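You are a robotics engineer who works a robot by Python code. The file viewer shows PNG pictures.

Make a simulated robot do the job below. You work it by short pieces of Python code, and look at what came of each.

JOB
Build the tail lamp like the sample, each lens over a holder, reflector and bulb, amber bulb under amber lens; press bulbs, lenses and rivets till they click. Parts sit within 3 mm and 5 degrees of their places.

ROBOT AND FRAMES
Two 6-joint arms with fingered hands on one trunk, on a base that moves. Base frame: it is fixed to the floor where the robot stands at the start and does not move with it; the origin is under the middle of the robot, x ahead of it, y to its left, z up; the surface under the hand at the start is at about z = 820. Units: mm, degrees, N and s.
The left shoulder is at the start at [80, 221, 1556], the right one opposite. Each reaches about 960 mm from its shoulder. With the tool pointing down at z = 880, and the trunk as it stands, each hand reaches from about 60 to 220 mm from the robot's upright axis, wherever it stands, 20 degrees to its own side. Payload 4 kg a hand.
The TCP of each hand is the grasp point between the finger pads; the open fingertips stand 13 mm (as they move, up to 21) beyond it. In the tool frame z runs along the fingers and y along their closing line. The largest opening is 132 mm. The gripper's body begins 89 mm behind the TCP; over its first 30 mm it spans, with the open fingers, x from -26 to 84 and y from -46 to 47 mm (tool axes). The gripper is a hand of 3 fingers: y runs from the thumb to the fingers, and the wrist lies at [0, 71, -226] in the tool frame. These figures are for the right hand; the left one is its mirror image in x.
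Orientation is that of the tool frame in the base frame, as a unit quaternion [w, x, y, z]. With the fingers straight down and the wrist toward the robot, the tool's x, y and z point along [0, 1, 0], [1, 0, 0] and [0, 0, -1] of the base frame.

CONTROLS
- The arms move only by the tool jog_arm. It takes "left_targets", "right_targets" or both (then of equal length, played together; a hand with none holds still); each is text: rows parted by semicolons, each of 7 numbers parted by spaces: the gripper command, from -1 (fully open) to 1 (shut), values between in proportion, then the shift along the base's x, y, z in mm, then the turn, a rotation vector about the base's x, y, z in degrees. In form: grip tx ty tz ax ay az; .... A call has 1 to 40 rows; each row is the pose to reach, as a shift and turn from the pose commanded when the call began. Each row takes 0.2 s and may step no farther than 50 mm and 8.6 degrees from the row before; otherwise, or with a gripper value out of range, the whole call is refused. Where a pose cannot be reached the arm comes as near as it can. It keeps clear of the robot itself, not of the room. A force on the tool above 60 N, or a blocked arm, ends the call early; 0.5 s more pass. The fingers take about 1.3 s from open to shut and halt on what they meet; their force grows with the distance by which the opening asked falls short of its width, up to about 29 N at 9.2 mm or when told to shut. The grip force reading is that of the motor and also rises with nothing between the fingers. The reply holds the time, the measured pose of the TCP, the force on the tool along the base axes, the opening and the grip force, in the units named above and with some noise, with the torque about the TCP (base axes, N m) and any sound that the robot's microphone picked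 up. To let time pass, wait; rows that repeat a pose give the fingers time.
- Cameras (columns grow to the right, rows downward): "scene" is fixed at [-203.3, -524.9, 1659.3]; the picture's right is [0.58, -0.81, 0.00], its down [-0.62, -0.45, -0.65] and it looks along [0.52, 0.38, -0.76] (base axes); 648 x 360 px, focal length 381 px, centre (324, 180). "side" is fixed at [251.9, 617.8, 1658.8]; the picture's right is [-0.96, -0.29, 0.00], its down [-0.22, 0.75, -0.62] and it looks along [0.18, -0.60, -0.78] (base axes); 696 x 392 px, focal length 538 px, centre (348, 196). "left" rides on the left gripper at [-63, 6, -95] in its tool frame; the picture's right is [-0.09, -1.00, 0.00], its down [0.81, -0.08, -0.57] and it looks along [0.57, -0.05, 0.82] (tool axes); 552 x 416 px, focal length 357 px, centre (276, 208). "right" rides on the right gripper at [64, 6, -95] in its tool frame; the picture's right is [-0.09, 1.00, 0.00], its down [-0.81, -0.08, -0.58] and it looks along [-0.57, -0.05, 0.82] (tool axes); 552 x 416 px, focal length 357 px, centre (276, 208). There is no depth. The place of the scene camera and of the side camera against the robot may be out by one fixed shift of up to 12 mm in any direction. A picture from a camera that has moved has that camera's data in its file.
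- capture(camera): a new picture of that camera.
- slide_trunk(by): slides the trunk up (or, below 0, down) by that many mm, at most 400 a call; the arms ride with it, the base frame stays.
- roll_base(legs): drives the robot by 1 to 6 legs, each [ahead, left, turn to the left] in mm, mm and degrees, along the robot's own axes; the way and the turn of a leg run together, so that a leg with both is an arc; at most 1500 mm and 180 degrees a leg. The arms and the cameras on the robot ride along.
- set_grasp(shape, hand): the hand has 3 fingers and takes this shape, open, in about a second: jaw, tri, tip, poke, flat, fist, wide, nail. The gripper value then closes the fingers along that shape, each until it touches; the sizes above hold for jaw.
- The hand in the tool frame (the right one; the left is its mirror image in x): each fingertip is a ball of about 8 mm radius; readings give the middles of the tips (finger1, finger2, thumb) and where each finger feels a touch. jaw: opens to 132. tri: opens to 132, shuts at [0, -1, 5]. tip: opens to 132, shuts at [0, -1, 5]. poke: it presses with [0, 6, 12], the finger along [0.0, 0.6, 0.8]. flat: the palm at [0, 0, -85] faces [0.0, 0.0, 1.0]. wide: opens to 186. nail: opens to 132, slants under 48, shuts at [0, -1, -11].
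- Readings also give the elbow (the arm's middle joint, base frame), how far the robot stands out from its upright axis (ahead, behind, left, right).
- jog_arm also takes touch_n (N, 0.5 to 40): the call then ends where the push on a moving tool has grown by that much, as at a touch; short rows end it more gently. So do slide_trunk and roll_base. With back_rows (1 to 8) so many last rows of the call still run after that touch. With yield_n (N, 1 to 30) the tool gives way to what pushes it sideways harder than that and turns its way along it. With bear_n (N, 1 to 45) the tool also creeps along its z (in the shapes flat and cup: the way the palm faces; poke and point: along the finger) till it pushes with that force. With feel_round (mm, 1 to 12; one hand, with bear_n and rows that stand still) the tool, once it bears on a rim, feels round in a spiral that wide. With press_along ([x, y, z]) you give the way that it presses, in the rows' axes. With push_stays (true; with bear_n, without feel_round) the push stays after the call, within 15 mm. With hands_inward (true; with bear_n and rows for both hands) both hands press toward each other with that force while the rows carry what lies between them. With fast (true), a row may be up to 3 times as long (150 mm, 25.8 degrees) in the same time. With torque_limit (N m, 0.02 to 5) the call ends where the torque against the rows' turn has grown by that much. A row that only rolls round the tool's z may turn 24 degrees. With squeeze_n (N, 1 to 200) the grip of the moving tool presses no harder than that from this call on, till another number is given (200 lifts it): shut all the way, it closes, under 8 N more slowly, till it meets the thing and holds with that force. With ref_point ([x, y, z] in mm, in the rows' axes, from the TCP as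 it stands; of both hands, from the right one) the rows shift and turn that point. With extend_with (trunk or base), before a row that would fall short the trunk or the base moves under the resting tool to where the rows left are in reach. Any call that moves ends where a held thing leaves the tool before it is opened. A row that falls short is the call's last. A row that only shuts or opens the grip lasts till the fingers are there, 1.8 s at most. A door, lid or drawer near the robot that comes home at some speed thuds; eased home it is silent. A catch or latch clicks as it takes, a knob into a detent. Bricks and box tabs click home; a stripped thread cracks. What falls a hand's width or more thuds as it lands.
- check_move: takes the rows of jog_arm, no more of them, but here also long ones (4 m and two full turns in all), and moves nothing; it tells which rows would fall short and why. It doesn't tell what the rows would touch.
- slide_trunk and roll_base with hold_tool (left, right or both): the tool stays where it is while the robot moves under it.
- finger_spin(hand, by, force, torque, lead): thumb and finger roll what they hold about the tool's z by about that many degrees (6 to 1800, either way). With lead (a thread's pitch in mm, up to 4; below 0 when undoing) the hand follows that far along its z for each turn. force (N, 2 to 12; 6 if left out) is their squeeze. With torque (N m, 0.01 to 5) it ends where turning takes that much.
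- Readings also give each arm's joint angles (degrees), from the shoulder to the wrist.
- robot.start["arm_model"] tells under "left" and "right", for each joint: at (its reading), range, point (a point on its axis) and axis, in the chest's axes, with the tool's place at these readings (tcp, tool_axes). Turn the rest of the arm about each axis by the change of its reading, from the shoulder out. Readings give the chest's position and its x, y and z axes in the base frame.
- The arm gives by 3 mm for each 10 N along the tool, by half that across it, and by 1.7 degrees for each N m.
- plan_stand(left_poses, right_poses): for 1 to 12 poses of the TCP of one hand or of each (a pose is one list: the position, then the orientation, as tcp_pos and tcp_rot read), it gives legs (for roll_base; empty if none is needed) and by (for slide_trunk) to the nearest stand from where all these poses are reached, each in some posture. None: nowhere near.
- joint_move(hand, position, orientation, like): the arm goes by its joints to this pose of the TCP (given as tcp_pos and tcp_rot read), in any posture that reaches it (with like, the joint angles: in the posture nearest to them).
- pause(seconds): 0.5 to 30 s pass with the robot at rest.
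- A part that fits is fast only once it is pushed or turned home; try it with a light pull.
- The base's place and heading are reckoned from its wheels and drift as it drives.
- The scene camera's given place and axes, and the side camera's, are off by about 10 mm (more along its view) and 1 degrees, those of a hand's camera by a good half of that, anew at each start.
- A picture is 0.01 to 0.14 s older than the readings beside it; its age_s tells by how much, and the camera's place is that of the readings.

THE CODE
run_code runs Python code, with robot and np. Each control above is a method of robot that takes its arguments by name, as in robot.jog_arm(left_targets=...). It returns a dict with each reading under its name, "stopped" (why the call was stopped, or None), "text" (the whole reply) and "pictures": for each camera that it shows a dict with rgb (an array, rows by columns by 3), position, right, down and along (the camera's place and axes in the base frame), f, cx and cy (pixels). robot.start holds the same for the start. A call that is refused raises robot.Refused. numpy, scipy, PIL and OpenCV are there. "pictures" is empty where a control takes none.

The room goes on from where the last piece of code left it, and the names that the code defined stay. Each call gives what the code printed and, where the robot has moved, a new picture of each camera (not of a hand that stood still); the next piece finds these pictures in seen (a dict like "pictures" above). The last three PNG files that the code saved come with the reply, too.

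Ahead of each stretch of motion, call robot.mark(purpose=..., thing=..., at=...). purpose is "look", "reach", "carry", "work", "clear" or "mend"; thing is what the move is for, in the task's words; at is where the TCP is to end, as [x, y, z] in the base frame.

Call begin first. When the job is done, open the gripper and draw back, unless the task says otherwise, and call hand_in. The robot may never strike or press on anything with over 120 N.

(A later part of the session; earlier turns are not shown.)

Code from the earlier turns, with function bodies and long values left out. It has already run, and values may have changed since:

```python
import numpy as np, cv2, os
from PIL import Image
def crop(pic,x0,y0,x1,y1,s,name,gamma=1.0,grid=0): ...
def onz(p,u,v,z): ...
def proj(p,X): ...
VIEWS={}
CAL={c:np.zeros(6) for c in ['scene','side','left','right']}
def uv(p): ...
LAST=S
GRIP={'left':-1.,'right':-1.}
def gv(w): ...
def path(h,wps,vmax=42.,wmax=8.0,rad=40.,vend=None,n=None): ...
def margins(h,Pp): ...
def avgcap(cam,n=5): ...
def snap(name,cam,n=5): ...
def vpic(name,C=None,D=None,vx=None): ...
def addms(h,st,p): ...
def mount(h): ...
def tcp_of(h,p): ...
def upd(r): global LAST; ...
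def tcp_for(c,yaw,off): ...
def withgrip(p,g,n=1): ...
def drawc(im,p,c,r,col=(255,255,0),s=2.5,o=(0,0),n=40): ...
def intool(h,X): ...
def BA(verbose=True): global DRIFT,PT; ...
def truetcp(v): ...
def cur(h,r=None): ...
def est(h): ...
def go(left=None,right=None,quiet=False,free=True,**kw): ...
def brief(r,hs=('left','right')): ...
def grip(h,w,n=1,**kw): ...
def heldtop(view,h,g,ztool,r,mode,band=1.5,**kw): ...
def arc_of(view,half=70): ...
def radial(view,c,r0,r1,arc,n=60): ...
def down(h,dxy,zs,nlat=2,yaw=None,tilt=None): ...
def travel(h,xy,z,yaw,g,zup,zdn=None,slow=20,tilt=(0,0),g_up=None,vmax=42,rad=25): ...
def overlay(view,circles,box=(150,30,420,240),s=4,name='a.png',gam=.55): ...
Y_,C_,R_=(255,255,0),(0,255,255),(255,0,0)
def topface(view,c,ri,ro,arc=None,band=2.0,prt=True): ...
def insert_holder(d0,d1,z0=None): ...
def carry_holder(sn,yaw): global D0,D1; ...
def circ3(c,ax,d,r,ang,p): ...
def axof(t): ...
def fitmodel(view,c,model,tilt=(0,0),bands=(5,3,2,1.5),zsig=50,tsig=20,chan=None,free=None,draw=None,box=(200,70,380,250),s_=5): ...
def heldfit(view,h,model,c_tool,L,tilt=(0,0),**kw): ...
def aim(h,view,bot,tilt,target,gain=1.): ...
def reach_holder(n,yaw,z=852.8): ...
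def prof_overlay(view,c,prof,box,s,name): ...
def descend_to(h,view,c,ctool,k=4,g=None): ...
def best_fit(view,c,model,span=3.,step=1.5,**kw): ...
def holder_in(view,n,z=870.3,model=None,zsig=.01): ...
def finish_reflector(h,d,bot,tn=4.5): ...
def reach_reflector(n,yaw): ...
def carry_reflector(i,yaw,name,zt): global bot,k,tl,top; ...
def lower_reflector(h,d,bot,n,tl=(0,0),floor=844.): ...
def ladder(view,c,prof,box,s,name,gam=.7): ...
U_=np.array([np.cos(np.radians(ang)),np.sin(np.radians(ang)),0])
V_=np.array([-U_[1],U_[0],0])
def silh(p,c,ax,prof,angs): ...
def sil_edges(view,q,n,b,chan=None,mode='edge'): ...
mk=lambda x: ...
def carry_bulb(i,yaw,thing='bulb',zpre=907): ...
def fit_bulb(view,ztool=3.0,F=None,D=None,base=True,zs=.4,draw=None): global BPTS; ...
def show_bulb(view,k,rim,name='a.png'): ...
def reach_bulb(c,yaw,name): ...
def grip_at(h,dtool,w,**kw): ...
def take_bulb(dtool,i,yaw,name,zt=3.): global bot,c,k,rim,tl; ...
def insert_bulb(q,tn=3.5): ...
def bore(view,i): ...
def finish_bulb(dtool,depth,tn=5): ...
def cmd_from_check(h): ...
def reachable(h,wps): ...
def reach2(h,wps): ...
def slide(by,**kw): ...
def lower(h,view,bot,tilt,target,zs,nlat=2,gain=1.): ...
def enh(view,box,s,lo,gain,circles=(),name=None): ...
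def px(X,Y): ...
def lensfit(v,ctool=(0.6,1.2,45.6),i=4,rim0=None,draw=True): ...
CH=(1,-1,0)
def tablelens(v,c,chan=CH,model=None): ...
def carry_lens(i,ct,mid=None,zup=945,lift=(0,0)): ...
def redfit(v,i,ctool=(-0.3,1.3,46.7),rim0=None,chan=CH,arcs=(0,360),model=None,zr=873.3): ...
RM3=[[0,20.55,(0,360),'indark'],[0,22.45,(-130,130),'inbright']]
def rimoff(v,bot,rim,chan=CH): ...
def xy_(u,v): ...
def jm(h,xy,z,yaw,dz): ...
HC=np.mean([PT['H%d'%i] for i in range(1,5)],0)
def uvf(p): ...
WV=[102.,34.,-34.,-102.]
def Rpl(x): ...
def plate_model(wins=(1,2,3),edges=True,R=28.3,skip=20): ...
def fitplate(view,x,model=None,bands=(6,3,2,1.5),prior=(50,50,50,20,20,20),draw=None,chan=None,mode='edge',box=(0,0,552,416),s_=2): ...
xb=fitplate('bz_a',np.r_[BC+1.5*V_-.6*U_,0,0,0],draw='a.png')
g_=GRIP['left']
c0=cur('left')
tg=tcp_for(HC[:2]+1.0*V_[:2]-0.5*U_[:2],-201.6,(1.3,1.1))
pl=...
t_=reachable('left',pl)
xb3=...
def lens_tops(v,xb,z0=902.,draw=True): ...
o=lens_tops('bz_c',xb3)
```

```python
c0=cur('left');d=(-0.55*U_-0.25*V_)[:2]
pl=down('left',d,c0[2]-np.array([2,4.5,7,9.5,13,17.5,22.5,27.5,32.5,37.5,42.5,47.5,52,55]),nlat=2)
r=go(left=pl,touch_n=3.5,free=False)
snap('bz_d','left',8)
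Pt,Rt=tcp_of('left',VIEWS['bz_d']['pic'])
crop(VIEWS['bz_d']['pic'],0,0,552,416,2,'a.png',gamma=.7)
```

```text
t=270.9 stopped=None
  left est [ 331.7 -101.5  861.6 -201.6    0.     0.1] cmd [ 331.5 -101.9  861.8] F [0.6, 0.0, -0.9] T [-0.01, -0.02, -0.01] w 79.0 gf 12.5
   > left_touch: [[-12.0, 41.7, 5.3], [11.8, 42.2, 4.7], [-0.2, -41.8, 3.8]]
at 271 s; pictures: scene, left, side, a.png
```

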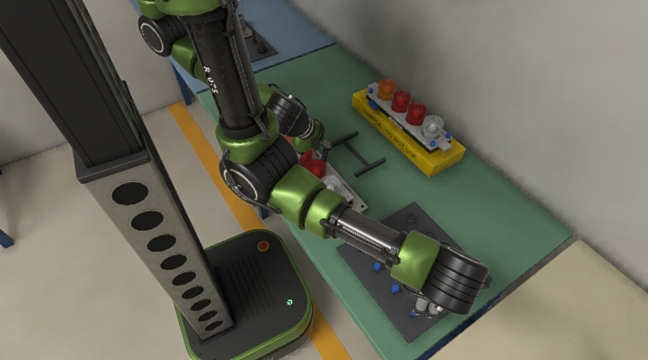

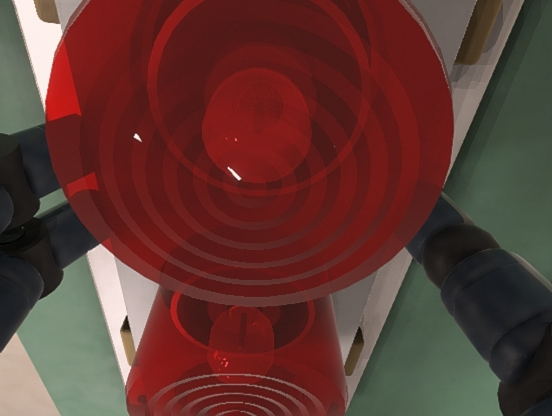

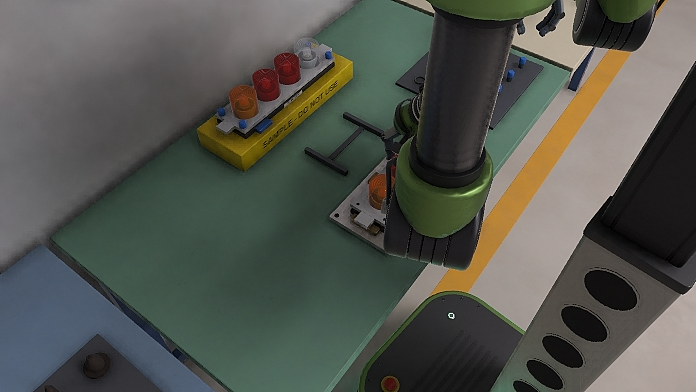

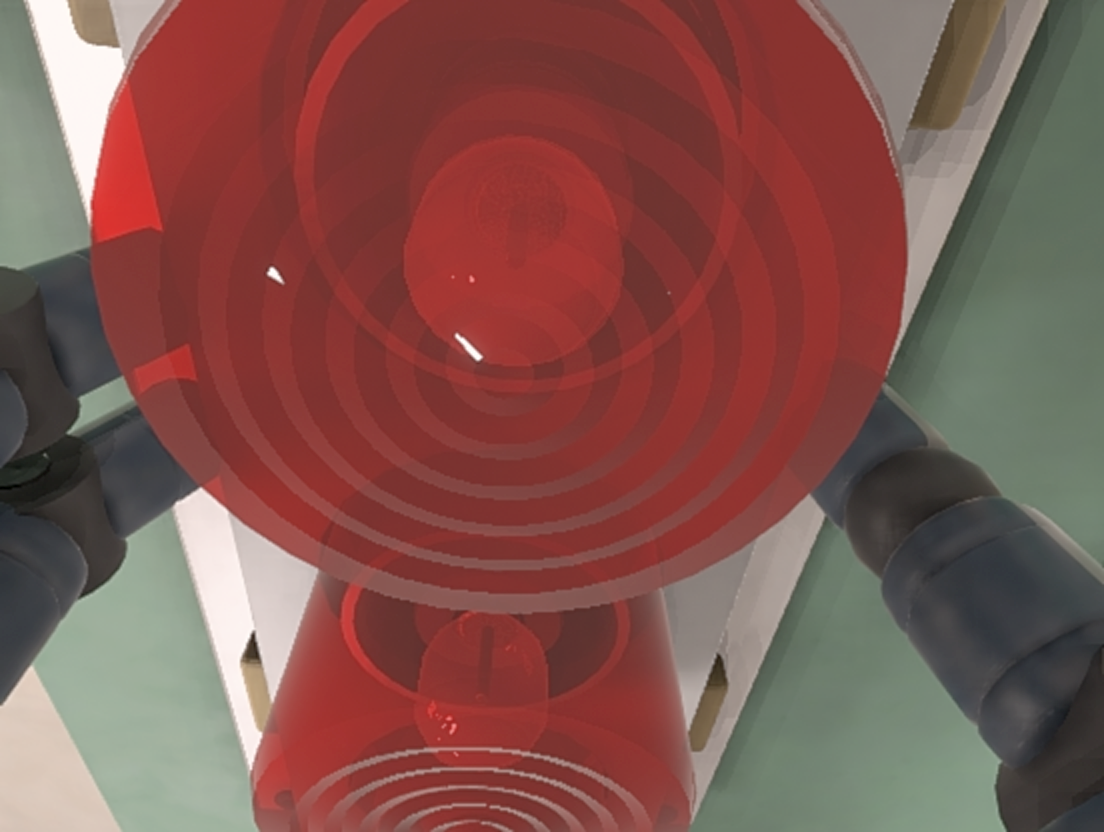

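```python
v='bz_d';Pt,Rt=tcp_of('left',VIEWS[v]['pic']);Pc,Rc=tcp_of('left',VIEWS['bz_c']['pic'])
Rp=Rt@Rc.T@Rpl(xb3);cp=Pt+Rt@(Rc.T@(xb3[:3]-Pc));print('plate',uvf(cp),'yaw',np.degrees(Rp[:,0]@V_).round(2))
x,e=best_fit(v,np.r_[PT['S2'][:2]+[0,1.5],901.5],[[0,27.0,(60,300),'inbright']],span=1.5,step=1.5,tsig=.01,zsig=3,chan=CH);l2=x[:3];print('S2 top',uvf(l2),round(e,2))
dz=l2[2]-901.5
x,e=best_fit(v,np.r_[l2[:2],873.2+dz],RM3[:1]+[[0,22.45,(60,300),'inbright']],span=1,step=1,tsig=.01,zsig=1,chan=CH);r2_=x[:3];print('S2 rim',uvf(r2_),round(e,2))
x,e=best_fit(v,np.r_[l2[:2],871.2+dz],[[0,11.6,(-95,95),'inbright']],span=1,step=1,tsig=.01,zsig=.01,chan=CH);h2_=x[:3];print('S2 holder',uvf(h2_),round(e,2))
x,e=best_fit(v,np.r_[l2[:2]-68*V_[:2],873.2+dz],[[0,20.55,(60,300),'indark'],[0,22.45,(60,300),'inbright']],span=1,step=1,tsig=.01,zsig=.01,chan=CH);r3_=x[:3];print('S3 rim',uvf(r3_),round(e,2))
x,e=best_fit(v,np.r_[l2[:2]-68*V_[:2],901.5+dz],[[0,27.0,(72,100),'inbright'],[0,27.0,(-100,-72),'inbright']],span=1,step=1,tsig=.01,zsig=.01,chan=CH);l3=x[:3];print('S3 top',uvf(l3),round(e,2))
for i in (1,2): print('window',i+1,uvf(cp+Rp@[0,WV[i],0]))
overlay(v,[(l2,27,Y_),(r2_,22.45,C_),(h2_,11.6,C_),(r3_,22.45,C_),(l3,27,Y_),(cp+Rp@[0,34,0],28.65,(255,255,255)),(cp+Rp@[0,-34,0],28.65,(255,255,255))],box=(0,0,552,416),s=2,gam=.7)
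```

```text
plate [344.9  26.6 861.7] yaw 0.4
S2 top [344.8  60.7 900.8] 0.22
S2 rim [344.9  61.2 872.2] 0.17
S2 holder [345.3  60.4 870.5] 0.21
S3 rim [344.6  -6.7 872.3] 0.11
S3 top [345.2  -7.8 900.8] 0.05
window 2 [344.7  60.5 861.6]
window 3 [345.2  -7.4 861.7]
at 271 s; pictures: a.png
```

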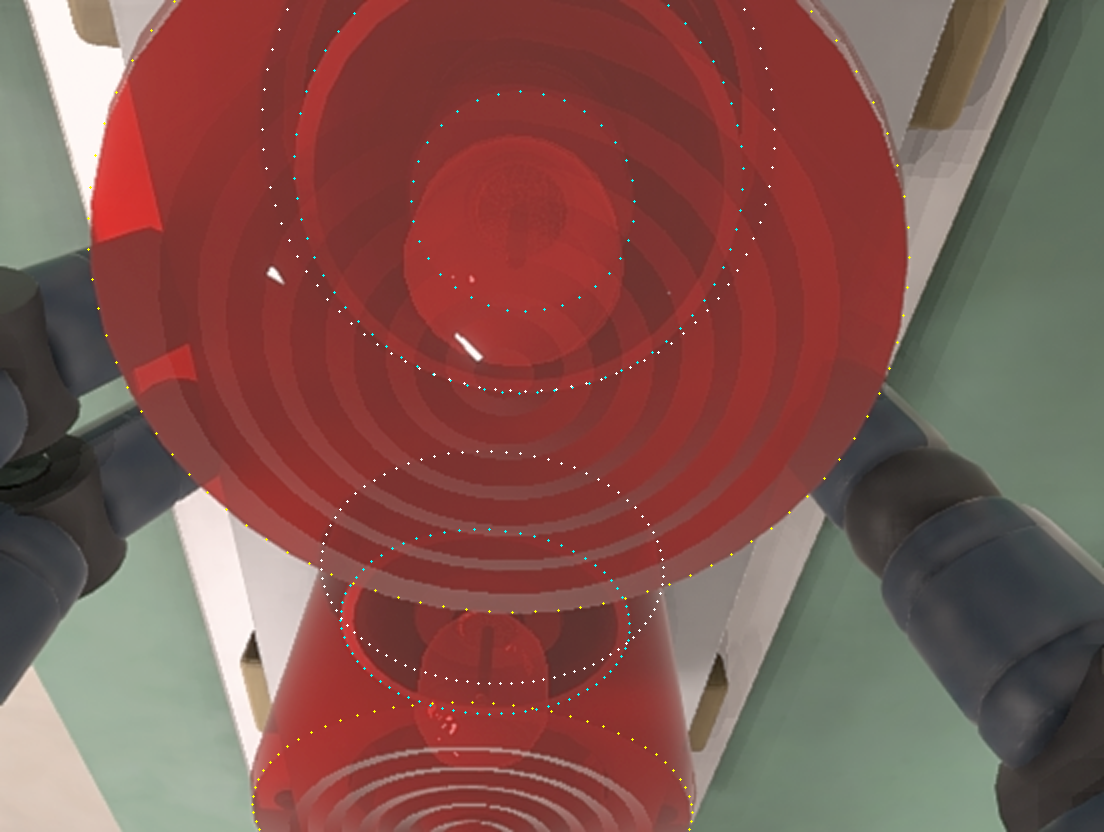

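```python
c0=cur('left');pl=down('left',(0.1*U_)[:2],c0[2]-np.array([1.8,3.4,4.7,5.8,6.8,7.8,8.8]))
r=go(left=pl,touch_n=3.5,free=False)
snap('bz_e','left',8)
v='bz_e';Pt,Rt=tcp_of('left',VIEWS[v]['pic'])
Rp=Rt@Rc.T@Rpl(xb3);cp=Pt+Rt@(Rc.T@(xb3[:3]-Pc));print('plate',uvf(cp),'yaw',np.degrees(Rp[:,0]@V_).round(2))
x,e=best_fit(v,np.r_[l2[:2],901.5],[[0,27.0,(75,285),'inbright']],span=1.5,step=1.5,tsig=.01,zsig=3,chan=CH);l2b=x[:3];print('S2 top',uvf(l2b),round(e,2),'lens top - plate top',(l2b[2]-cp[2]).round(1))
x,e=best_fit(v,np.r_[l2b[:2]-68*V_[:2],l2b[2]],[[0,27.0,(60,80),'inbright'],[0,27.0,(-80,-60),'inbright']],span=1,step=1,tsig=.01,zsig=.01,chan=CH);print('S3 top',uvf(x[:3]),round(e,2))
for i in (1,2): print('window',i+1,uvf(cp+Rp@[0,WV[i],0]))
overlay(v,[(l2b,27,Y_),(cp+Rp@[0,34,0],28.65,(255,255,255)),(cp+Rp@[0,-34,0],28.65,(255,255,255))],box=(0,0,552,416),s=2,gam=.7)
```

```text
t=272.6 stopped=stopped in row 6 (left hand): the force on the tool changed by as much as was asked; the commanded pose now lies on the row's line, as far along as the tool got
  left est [ 331.3 -102.4  857.5 -201.6    0.2    0.1] cmd [ 331.3 -102.4  857.5] F [0.2, -0.4, -0.1] T [0.02, 0.0, 0.01] w 79.1 gf 12.8
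   > left_touch: [[-12.5, 41.8, 5.6], [11.3, 42.3, 5.0], [-0.3, -42.3, 3.7]]
   > stopped in row 6 (left hand): the force on the tool changed by as much as was asked; the commanded pose now lies on the row's line, as far along as the tool got
plate [345.   25.6 857. ] yaw 0.37
S2 top [344.8  60.5 901.7] 0.21 lens top - plate top 44.7
numpy/_core/fromnumeric.py:3860: RuntimeWarning: Mean of empty slice.
  return _methods._mean(a, axis=axis, dtype=dtype,
numpy/_core/_methods.py:144: RuntimeWarning: invalid value encountered in scalar divide
  ret = ret.dtype.type(ret / rcount)
S3 top [345.6  -7.4 901.7] 0.12
window 2 [344.8  59.6 857. ]
window 3 [345.2  -8.4 857. ]
at 273 s; pictures: scene, left, side, a.png
```

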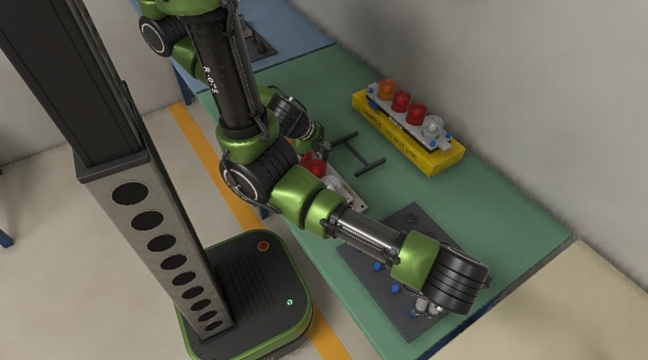

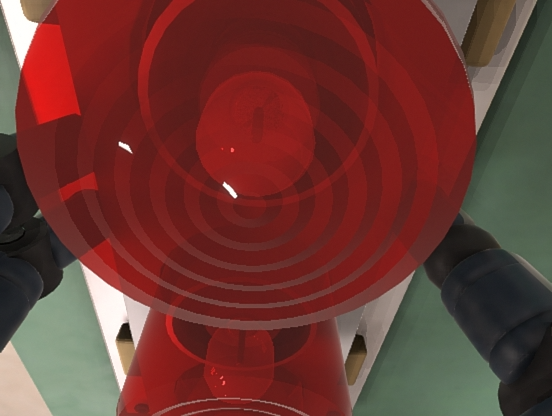

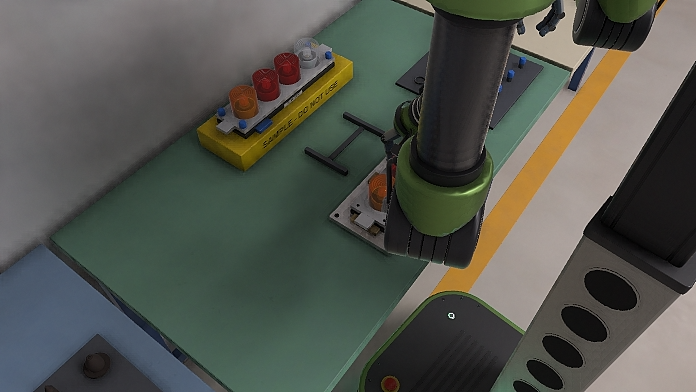

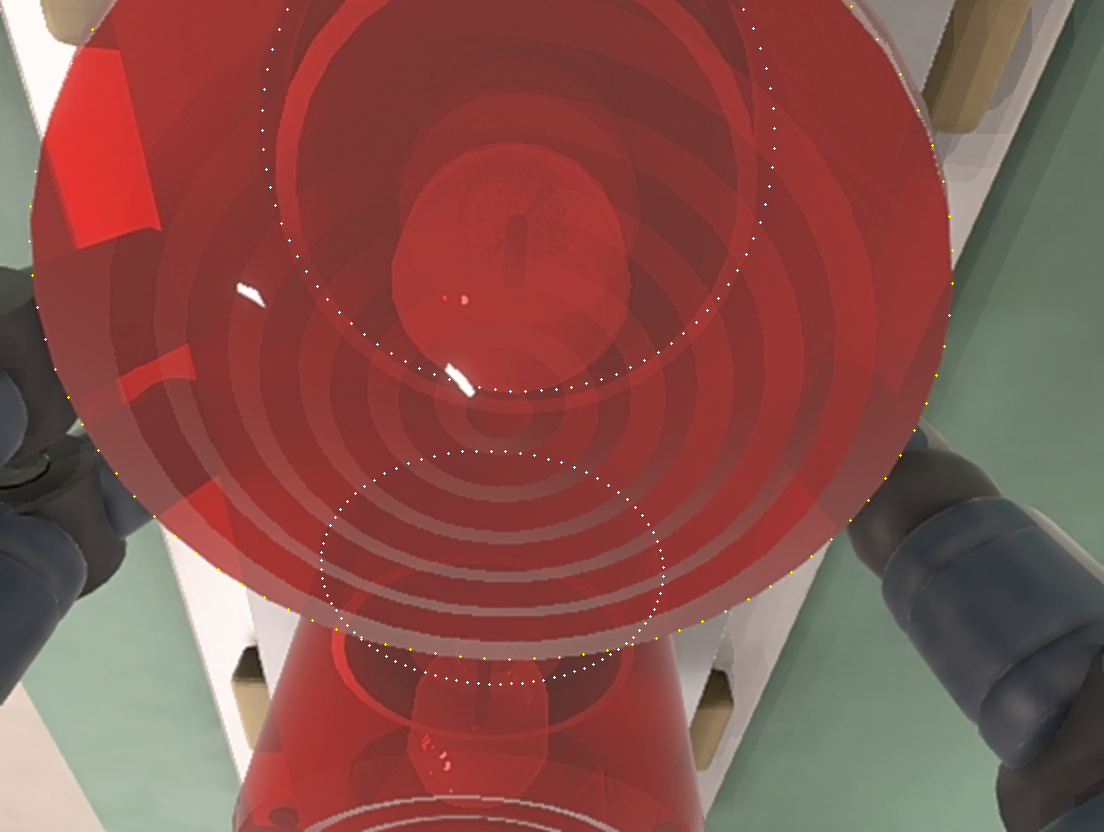

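```python
for v,l0 in (('bz_c',o[0]),('bz_d',l2),('bz_e',l2b)):
    Pt,Rt=tcp_of('left',VIEWS[v]['pic']);T=lambda q:(Rt.T@(q-Pt)).round(2)
    x,e=best_fit(v,np.r_[l0[:2],l0[2]-28.4],RM3[:1]+[[0,22.45,(60,300),'inbright']],span=1,step=1,tsig=.01,zsig=.3,chan=CH)
    y,e2=best_fit(v,np.r_[l0[:2],l0[2]-30.4],[[0,11.6,(-95,95),'inbright']],span=1,step=1,tsig=.01,zsig=.01,chan=CH)
    print(v,'top',T(l0),'rim',T(x[:3]),round(e,2),'holder',T(y[:3]),round(e2,2),'down in tool',(Rt.T@[0,0,-1.]*57.3).round(2))
print('window2 in tool',(Rc.T@(xb3[:3]+Rpl(xb3)@[0,34,0]-Pc)).round(2))
im=VIEWS['bz_e']['pic']['rgb'].astype(float)@np.array(CH,float);lo,hi=np.percentile(im[0:250,100:420],[1,99])
I=cv2.cvtColor(cv2.resize(np.clip((im[0:250,100:420]-lo)/(hi-lo)*255,0,255).astype(np.uint8),None,fx=4,fy=4,interpolation=cv2.INTER_CUBIC),cv2.COLOR_GRAY2RGB)
drawc(I,vpic('bz_e'),cp+Rp@[0,34,0],28.65,R_,s=4,o=(100,0),n=60);Image.fromarray(I).save('a.png')
```

```text
bz_c top [-32.48   1.68  14.37] rim [-32.4    1.44  43.58] 0.2 holder [-32.29   1.41  44.77] 0.3 down in tool [-0.08  0.07 57.3 ]
bz_d top [-32.83   1.13 -38.92] rim [-33.26   0.9  -10.29] 0.15 holder [-32.56   0.55  -8.52] 0.23 down in tool [-0.01 -0.13 57.3 ]
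bz_e top [-33.6    1.23 -44.4 ] rim [-34.08   0.95 -15.74] 0.14 holder [-33.29   0.95 -14.  ] 0.23 down in tool [ 0.12 -0.13 57.3 ]
window2 in tool [-32.63   1.12   0.3 ]
at 273 s; pictures: a.png
```

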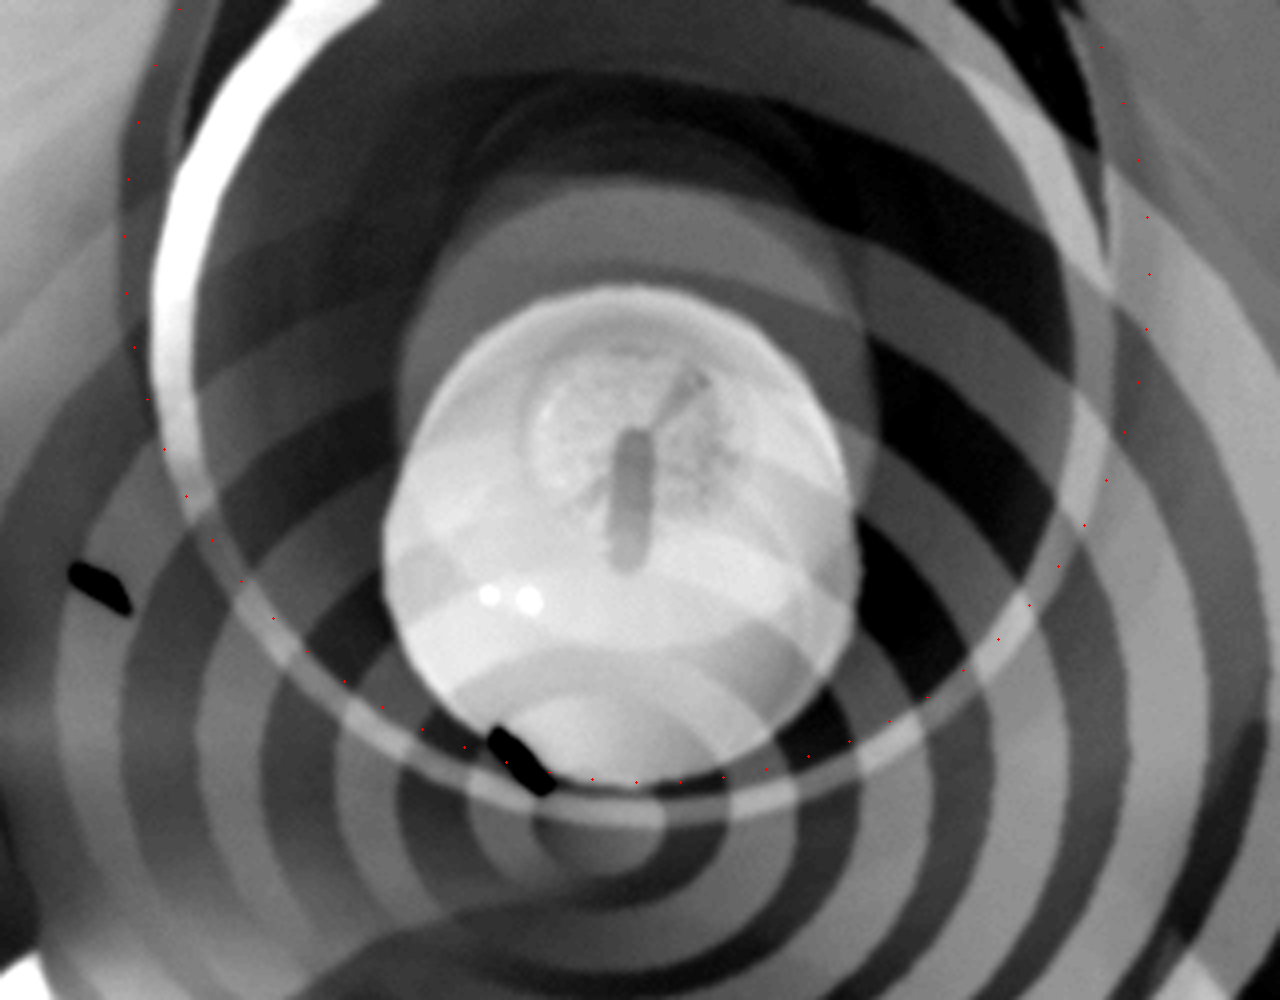

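```python
c0=cur('left');pl=down('left',(0.85*V_)[:2],c0[2]-np.array([0,0.3]),nlat=1)
r=go(left=pl,free=False)
snap('bz_f','left',8)
def s2tool(v,l0):
    Pt,Rt=tcp_of('left',VIEWS[v]['pic']);T=lambda q:(Rt.T@(q-Pt)).round(2)
    l,e0=best_fit(v,l0,[[0,27.0,(75,285),'inbright']],span=1.5,step=1.5,tsig=.01,zsig=3,chan=CH);l0=l[:3]
    x,e=best_fit(v,np.r_[l0[:2],l0[2]-28.4],RM3[:1]+[[0,22.45,(60,300),'inbright']],span=1,step=1,tsig=.01,zsig=.3,chan=CH)
    y,e2=best_fit(v,np.r_[l0[:2],l0[2]-30.4],[[0,11.6,(-95,95),'inbright']],span=1,step=1,tsig=.01,zsig=.01,chan=CH)
    print(v,'top',T(l0),round(e0,2),'rim',T(x[:3]),round(e,2),'holder',T(y[:3]),round(e2,2))
s2tool('bz_f',l2b)
# the bezel's long edges, where they show, tell whether it moved in the fingers
s_=np.r_[np.arange(-75,-52,1.5)];P_=np.vstack([np.stack([0*s_+42*sg,s_,0*s_],1) for sg in (1,-1)]);N_=np.vstack([np.tile([sg,0,0.],(len(s_),1)) for sg in (1,-1)])
for v in ('bz_c','bz_d','bz_f'):
    Pt,Rt=tcp_of('left',VIEWS[v]['pic']);fitplate(v,np.r_[Pt+Rt@[1.37,.9,.24],.3,-.2,-.2],(P_,N_),bands=(3,2,1.5),prior=(5,5,.01,.01,.01,.01),draw='a.png')
```

```text
t=273.1 stopped=None
  left est [ 331.4 -101.9  857.7 -201.6   -0.1    0.1] cmd [ 331.7 -101.6  857.2] F [0.0, -1.6, 0.5] T [0.02, 0.06, 0.01] w 79.1 gf 13.1
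   > left_touch: [[-12.2, 42.5, 5.7], [10.9, 42.4, 4.4], [-0.3, -41.8, 4.4]]
bz_f top [-32.83   0.98 -44.42] 0.19 rim [-33.62   0.75 -15.85] 0.15 holder [-32.86   1.08 -14.02] 0.21
bz_c centre [ 330.85 -102.9   915.66] uv [345.5  26.1 915.7] yaw,pitch(about u),roll(about v) [ 0.3 -0.2 -0.2] | tool [1.87 0.86 0.24] yaw in tool 0.42 pitch 0.12 roll -0.12 err 0.19
bz_d centre [ 330.76 -101.87  861.66] uv [345.   27.  861.7] yaw,pitch(about u),roll(about v) [ 0.3 -0.2 -0.2] | tool [0.93 0.77 0.24] yaw in tool 0.28 pitch 0.19 roll -0.33 err 0.20
bz_f centre [ 330.59 -102.12  857.39] uv [345.   26.7 857.4] yaw,pitch(about u),roll(about v) [ 0.3 -0.2 -0.2] | tool [0.83 0.87 0.24] yaw in tool 0.35 pitch 0.08 roll -0.31 err 0.30
at 273 s; pictures: scene, side, a.png
```

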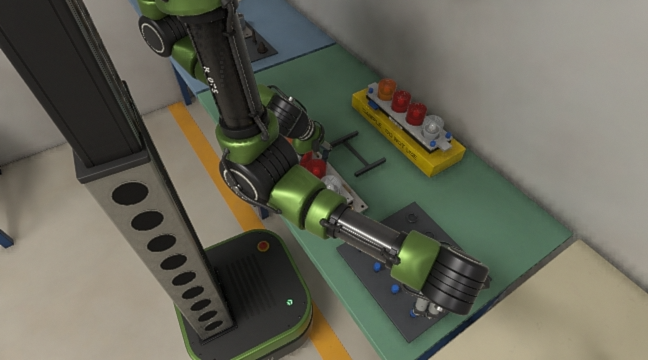

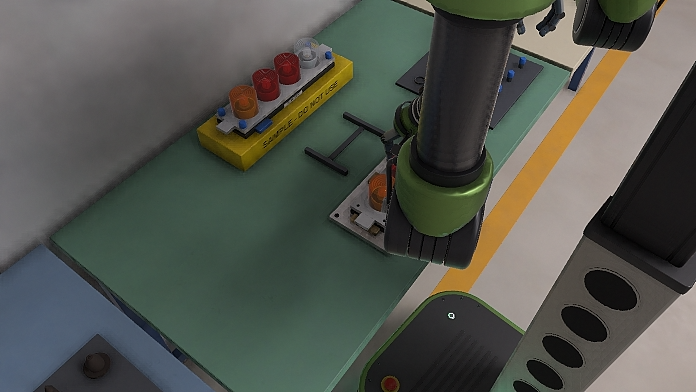

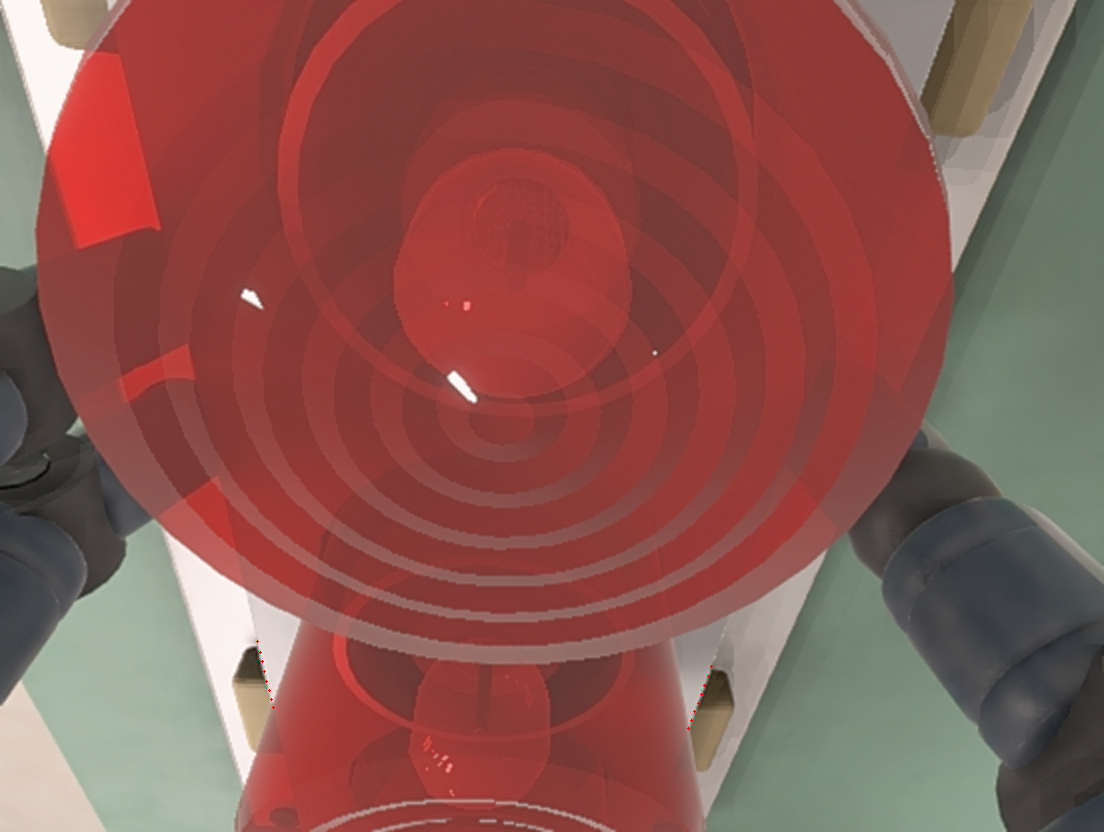

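```python
c0=cur('left')
for yaw in (-225,-235,-245):
    tg=tcp_for(PT['r1t'][:2]+[-0.3,1.2],yaw,(0,3.1))
    pl=path('left',[[c0[0],c0[1],936,c0[3],0,0,gv(98)],[*xy_(338,-120),936,(yaw*3+c0[3])/4,0,0,gv(50)],[*tg,915,yaw,0,0,gv(32)],[*tg,880,yaw,0,0,gv(32)]],rad=[20,40,20])
    pl=np.vstack([pl]+[[np.r_[tg,z_,yaw,0,0,gv(32)]] for z_ in (871,863.5,858.5,856.3)])
    print(yaw,margins('left',pl));print(reachable('left',pl))
print([np.r_[uv(p_[:3]),round((1-p_[6])*66)].tolist() for p_ in pl]);print(LAST['right_elbow'],LAST['left_elbow'])
```

```text
-225 45/0 42/5 37/5 38/5 40/5 39/0 38/0 36/0 35/0 34/0 34/0 34/0 32/3 27/3 23/3 21/3
ok
-235 45/0 42/5 38/5 40/5 41/0 40/0 38/0 37/0 36/0 35/0 34/0 34/0 34/0 33/3 30/3 29/3
ok
-245 45/0 41/5 38/5 41/5 42/0 41/0 39/0 38/0 37/0 36/0 35/0 35/0 35/0 35/0 35/3 34/3
ok
[[346.0, 28.0, 870.0, 79.0], [346.0, 28.0, 901.0, 88.0], [345.0, 15.0, 935.0, 94.0], [343.0, -19.0, 936.0, 83.0], [342.0, -54.0, 936.0, 72.0], [340.0, -88.0, 936.0, 60.0], [337.0, -128.0, 934.0, 50.0], [332.0, -167.0, 928.0, 43.0], [327.0, -206.0, 922.0, 38.0], [323.0, -242.0, 910.0, 33.0], [323.0, -245.0, 888.0, 32.0], [323.0, -245.0, 880.0, 32.0], [323.0, -245.0, 871.0, 32.0], [323.0, -245.0, 864.0, 32.0], [323.0, -245.0, 858.0, 32.0], [323.0, -245.0, 856.0, 32.0]]
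[60.6, -201.3, 1182.5] [268.6, 255.1, 1184.2]
at 273 s; pictures: scene, side
```

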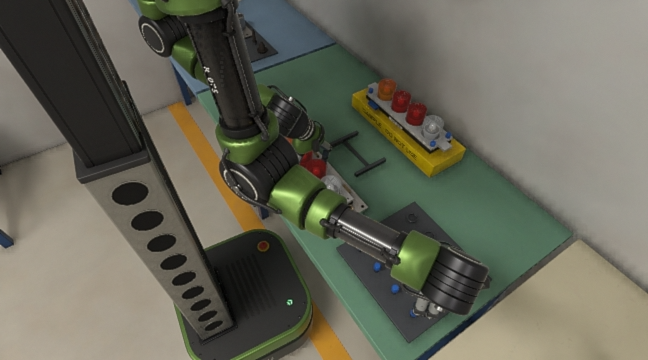

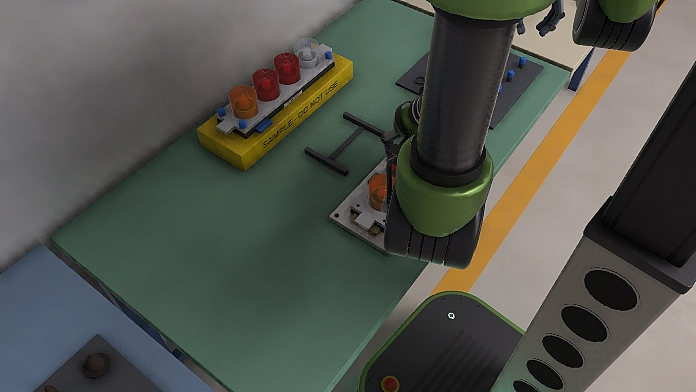

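```python
robot.mark(purpose='clear',thing='bezel',at=[331,-102,936])
r=grip('left',98)
snap('bz_g','left',6)
s2tool('bz_g',l2b)
Pt,Rt=tcp_of('left',VIEWS['bz_g']['pic']);fitplate('bz_g',np.r_[Pt+Rt@[1.37,.9,.24],.3,-.2,-.2],(P_,N_),bands=(3,2,1.5),prior=(5,5,.01,.01,.01,.01))
c0=cur('left');yaw=-235;tg=tcp_for(PT['r1t'][:2]+[-0.3,1.2],yaw,(0,3.1))
pl=path('left',[[c0[0],c0[1],936,c0[3],0,0,gv(98)],[*xy_(338,-120),936,(yaw*3+c0[3])/4,0,0,gv(50)],[*tg,915,yaw,0,0,gv(32)],[*tg,880,yaw,0,0,gv(32)]],rad=[20,40,20])
pl=np.vstack([pl]+[[np.r_[tg,z_,yaw,0,0,gv(32)]] for z_ in (871,864,859.5,857.5)])
t_=reachable('left',pl);print(t_)
if t_=='ok':
    robot.mark(purpose='reach',thing='rivet',at=[tg[0],tg[1],857])
    r=go(left=pl)
    snap('r1_a','left',8)
    crop(VIEWS['r1_a']['pic'],170,130,350,290,6,'a.png',gamma=.7,grid=10)
```

```text
t=274.3 stopped=None
  left est [ 331.2 -100.5  856.9 -201.7   -0.1    0.1] cmd [ 331.7 -101.6  857.2] F [0.2, -0.4, -0.2] T [0.0, -0.02, 0.0] w 99.0 gf 0.0
   > left_mean force: [-0.1, -0.21, 0.16]
   > right_mean force: [0.16, -0.21, 0.16]
bz_g top [-32.43   0.79 -44.95] 0.19 rim [-32.97   0.56 -16.32] 0.15 holder [-32.16   0.6  -14.55] 0.23
bz_g centre [ 329.76 -100.9   856.19] uv [343.8  27.5 856.2] yaw,pitch(about u),roll(about v) [ 0.3 -0.2 -0.2] | tool [0.77 0.67 0.24] yaw in tool 0.45 pitch 0.09 roll -0.27 err 0.49
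ok
t=278.7 stopped=None
  left est [ 210.9 -344.9  856.2 -234.7   -0.2   -0. ] cmd [ 210.4 -346.1  857.2] F [-0.9, -0.3, -0.2] T [-0.02, -0.01, -0.01] w 32.5 gf 0.0
at 279 s; pictures: scene, left, side, a.png
```

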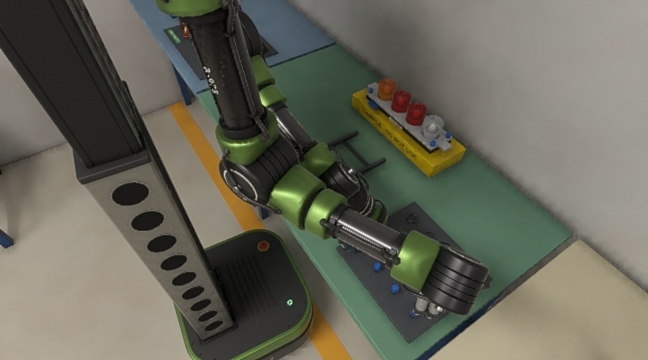

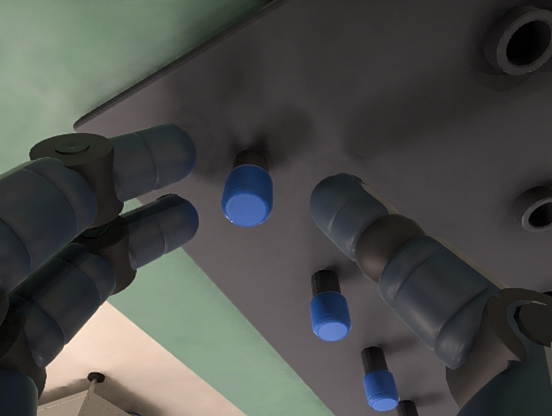

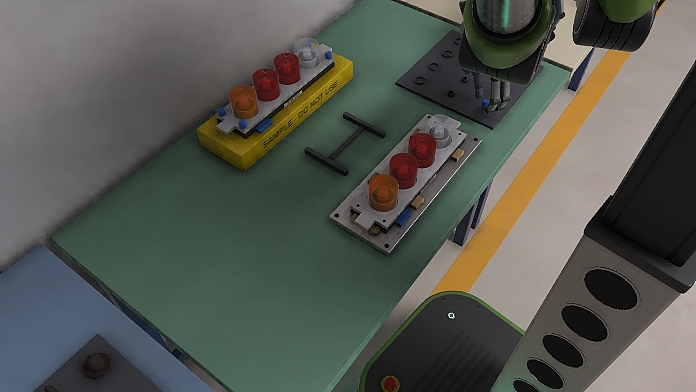

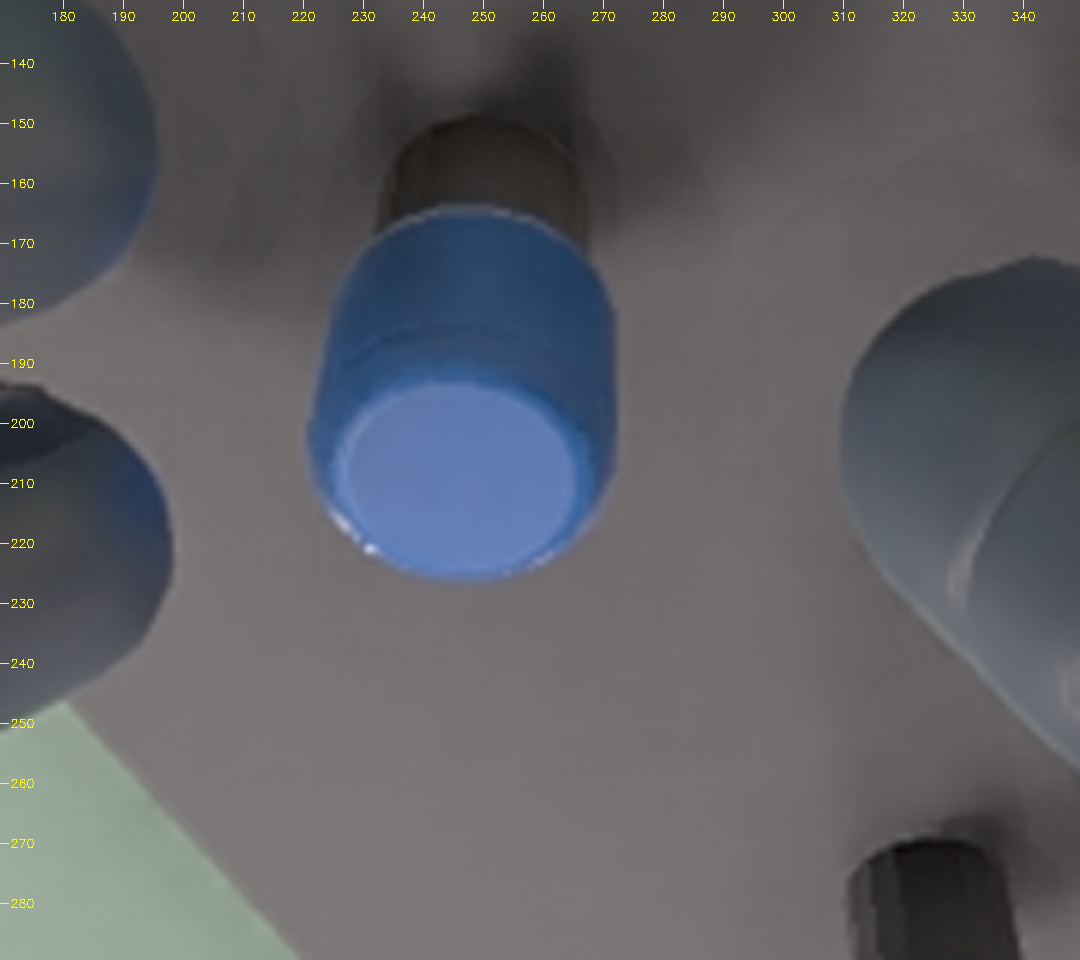

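```python
v='r1_a';p=vpic(v);Pt,Rt=tcp_of('left',VIEWS[v]['pic']);print(Pt.round(2))
CB=(-1,0,1)
for z_ in (854.5,855.1,856):
    c_=onz(p,246,208.5,z_)
    y,e=fitmodel(v,c_,[[0,6.3,(-80,80),'inbright']],bands=(3,2,1.5),tsig=.01,zsig=.01)
    y2,e=fitmodel(v,y[:3],[[0,6.3,(-110,110),'inbright']],free=[(0,1)],bands=(2,1.5))
    y,e=fitmodel(v,y[:3],[[0,y2[5],(-110,110),'inbright']],bands=(2,1.5),tsig=.01,zsig=.01)
    y3,e3=fitmodel(v,y[:3],[[13,8.2,(-75,75),'inbright'],[3,8.2,(80,125),'inbright'],[3,8.2,(-125,-80),'inbright'],[.5,6.8,(150,210),'inbright']],free=[(0,0),(0,1),(1,1),(2,1),(3,1)],bands=(4,2,1.5),chan=CB,draw='a.png',box=(200,140,300,240),s_=10)
    print(z_,y[:3].round(2),'tool',(Rt.T@(y[:3]-Pt)).round(2),'r top',y2[5:].round(2),round(e,2),y3[5:].round(2),round(e3,2))
# r2 and r3 tops in the same picture
for nm,q in (('r2t',(331.5,327)),('r3t',(382,402))): print(nm,(onz(p,*q,855.1)-PT[nm]).round(1))
print('post foot',[(z_,proj(p,np.r_[y[:2],z_]+4.9*Rt@[-1,0,0]).round(1)) for z_ in (827.4,829)])
```

```text
[ 210.75 -344.63  856.47]
854.5 [ 206.54 -344.03  854.5 ] tool [3.08 2.93 1.97] r top [6.24] 0.36 [13.62  7.93  7.22  7.78  5.9 ] 0.3
855.1 [ 207.05 -344.16  855.1 ] tool [2.74 2.53 1.37] r top [6.28] 0.39 [14.33  7.53  7.54  7.32  5.8 ] 0.11
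856 [ 207.59 -343.87  856.  ] tool [2.13 2.45 0.47] r top [6.28] 0.4 [14.31  7.44  7.51  7.17  5.69] 0.1
r2t [ 0.3  2.2 -0. ]
r3t [-0.6  1.2 -0. ]
post foot [(827.4, array([252. , 151.1])), (829, array([251.8, 153.3]))]
at 279 s; pictures: a.png
```

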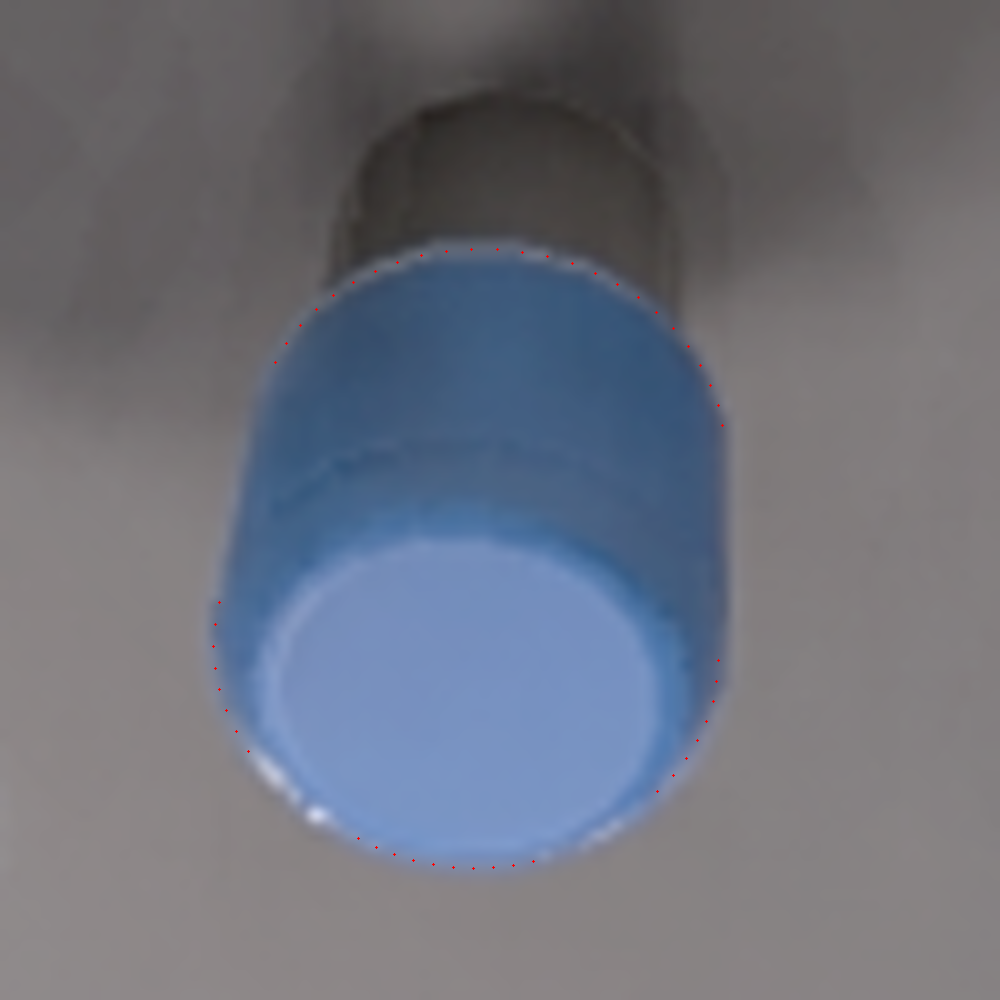

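```python
p0=VIEWS['r1_a']['pic'];print(p0['f'],p0['cx'],p0['cy'],p0['rgb'].shape,(Rt.T@(p0['position']-Pt)).round(2),(Rt.T@(p['position']-Pt)).round(2),CAL['left'].round(2),CAL['right'].round(2))
print([ (Rt.T@p[k]).round(3) for k in ('right','down','along')])
print(proj(p,y[:3]),proj(p,y[:3]+Rt@[0,7.5,3]),proj(p,y[:3]+Rt@[0,-7.5,3]),(y[:3]-p['position'])@p['along'])
```

```text
356.6 276.0 208.0 (416, 552, 3) [-63.75   5.66 -94.29] [-58.69   0.84 -81.47] [ 4.33 -2.9  13.65 -0.55  0.6  -0.04] [-1.32  6.25 13.08  0.07 -0.24 -0.02]
[array([-0.1 , -0.99, -0.01]), array([ 0.81, -0.07, -0.58]), array([ 0.58, -0.07,  0.81])]
[246.67 212.36] [221.46 204.3 ] [272.84 208.2 ] 101.70396518280351
at 279 s; pictures: none, as the robot has not moved
```

```python
r=grip_at('left',[2.2,-0.6,0.9],3.0,squeeze_n=7)
print(LAST['left_fingertips'])
snap('r1_b','left',8)
crop(VIEWS['r1_b']['pic'],170,130,350,290,6,'a.png',gamma=.7,grid=10)
```

```text
t=280.4 stopped=None
  left est [ 209.4 -346.3  854.9 -234.7   -0.3   -0.1] cmd [ 208.9 -347.9  856.3] F [0.8, -1.3, -0.4] T [-0.02, -0.03, -0.01] w 8.3 gf 6.9
   > left_touch: [[-5.9, 7.1, 3.8], [6.3, 7.0, 3.7], [0.0, -4.2, 3.9]]
[[-12.4, 10.8, 5.2], [11.8, 10.6, 4.6], [0.5, -11.3, 3.5]]
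at 280 s; pictures: scene, left, side, a.png
```

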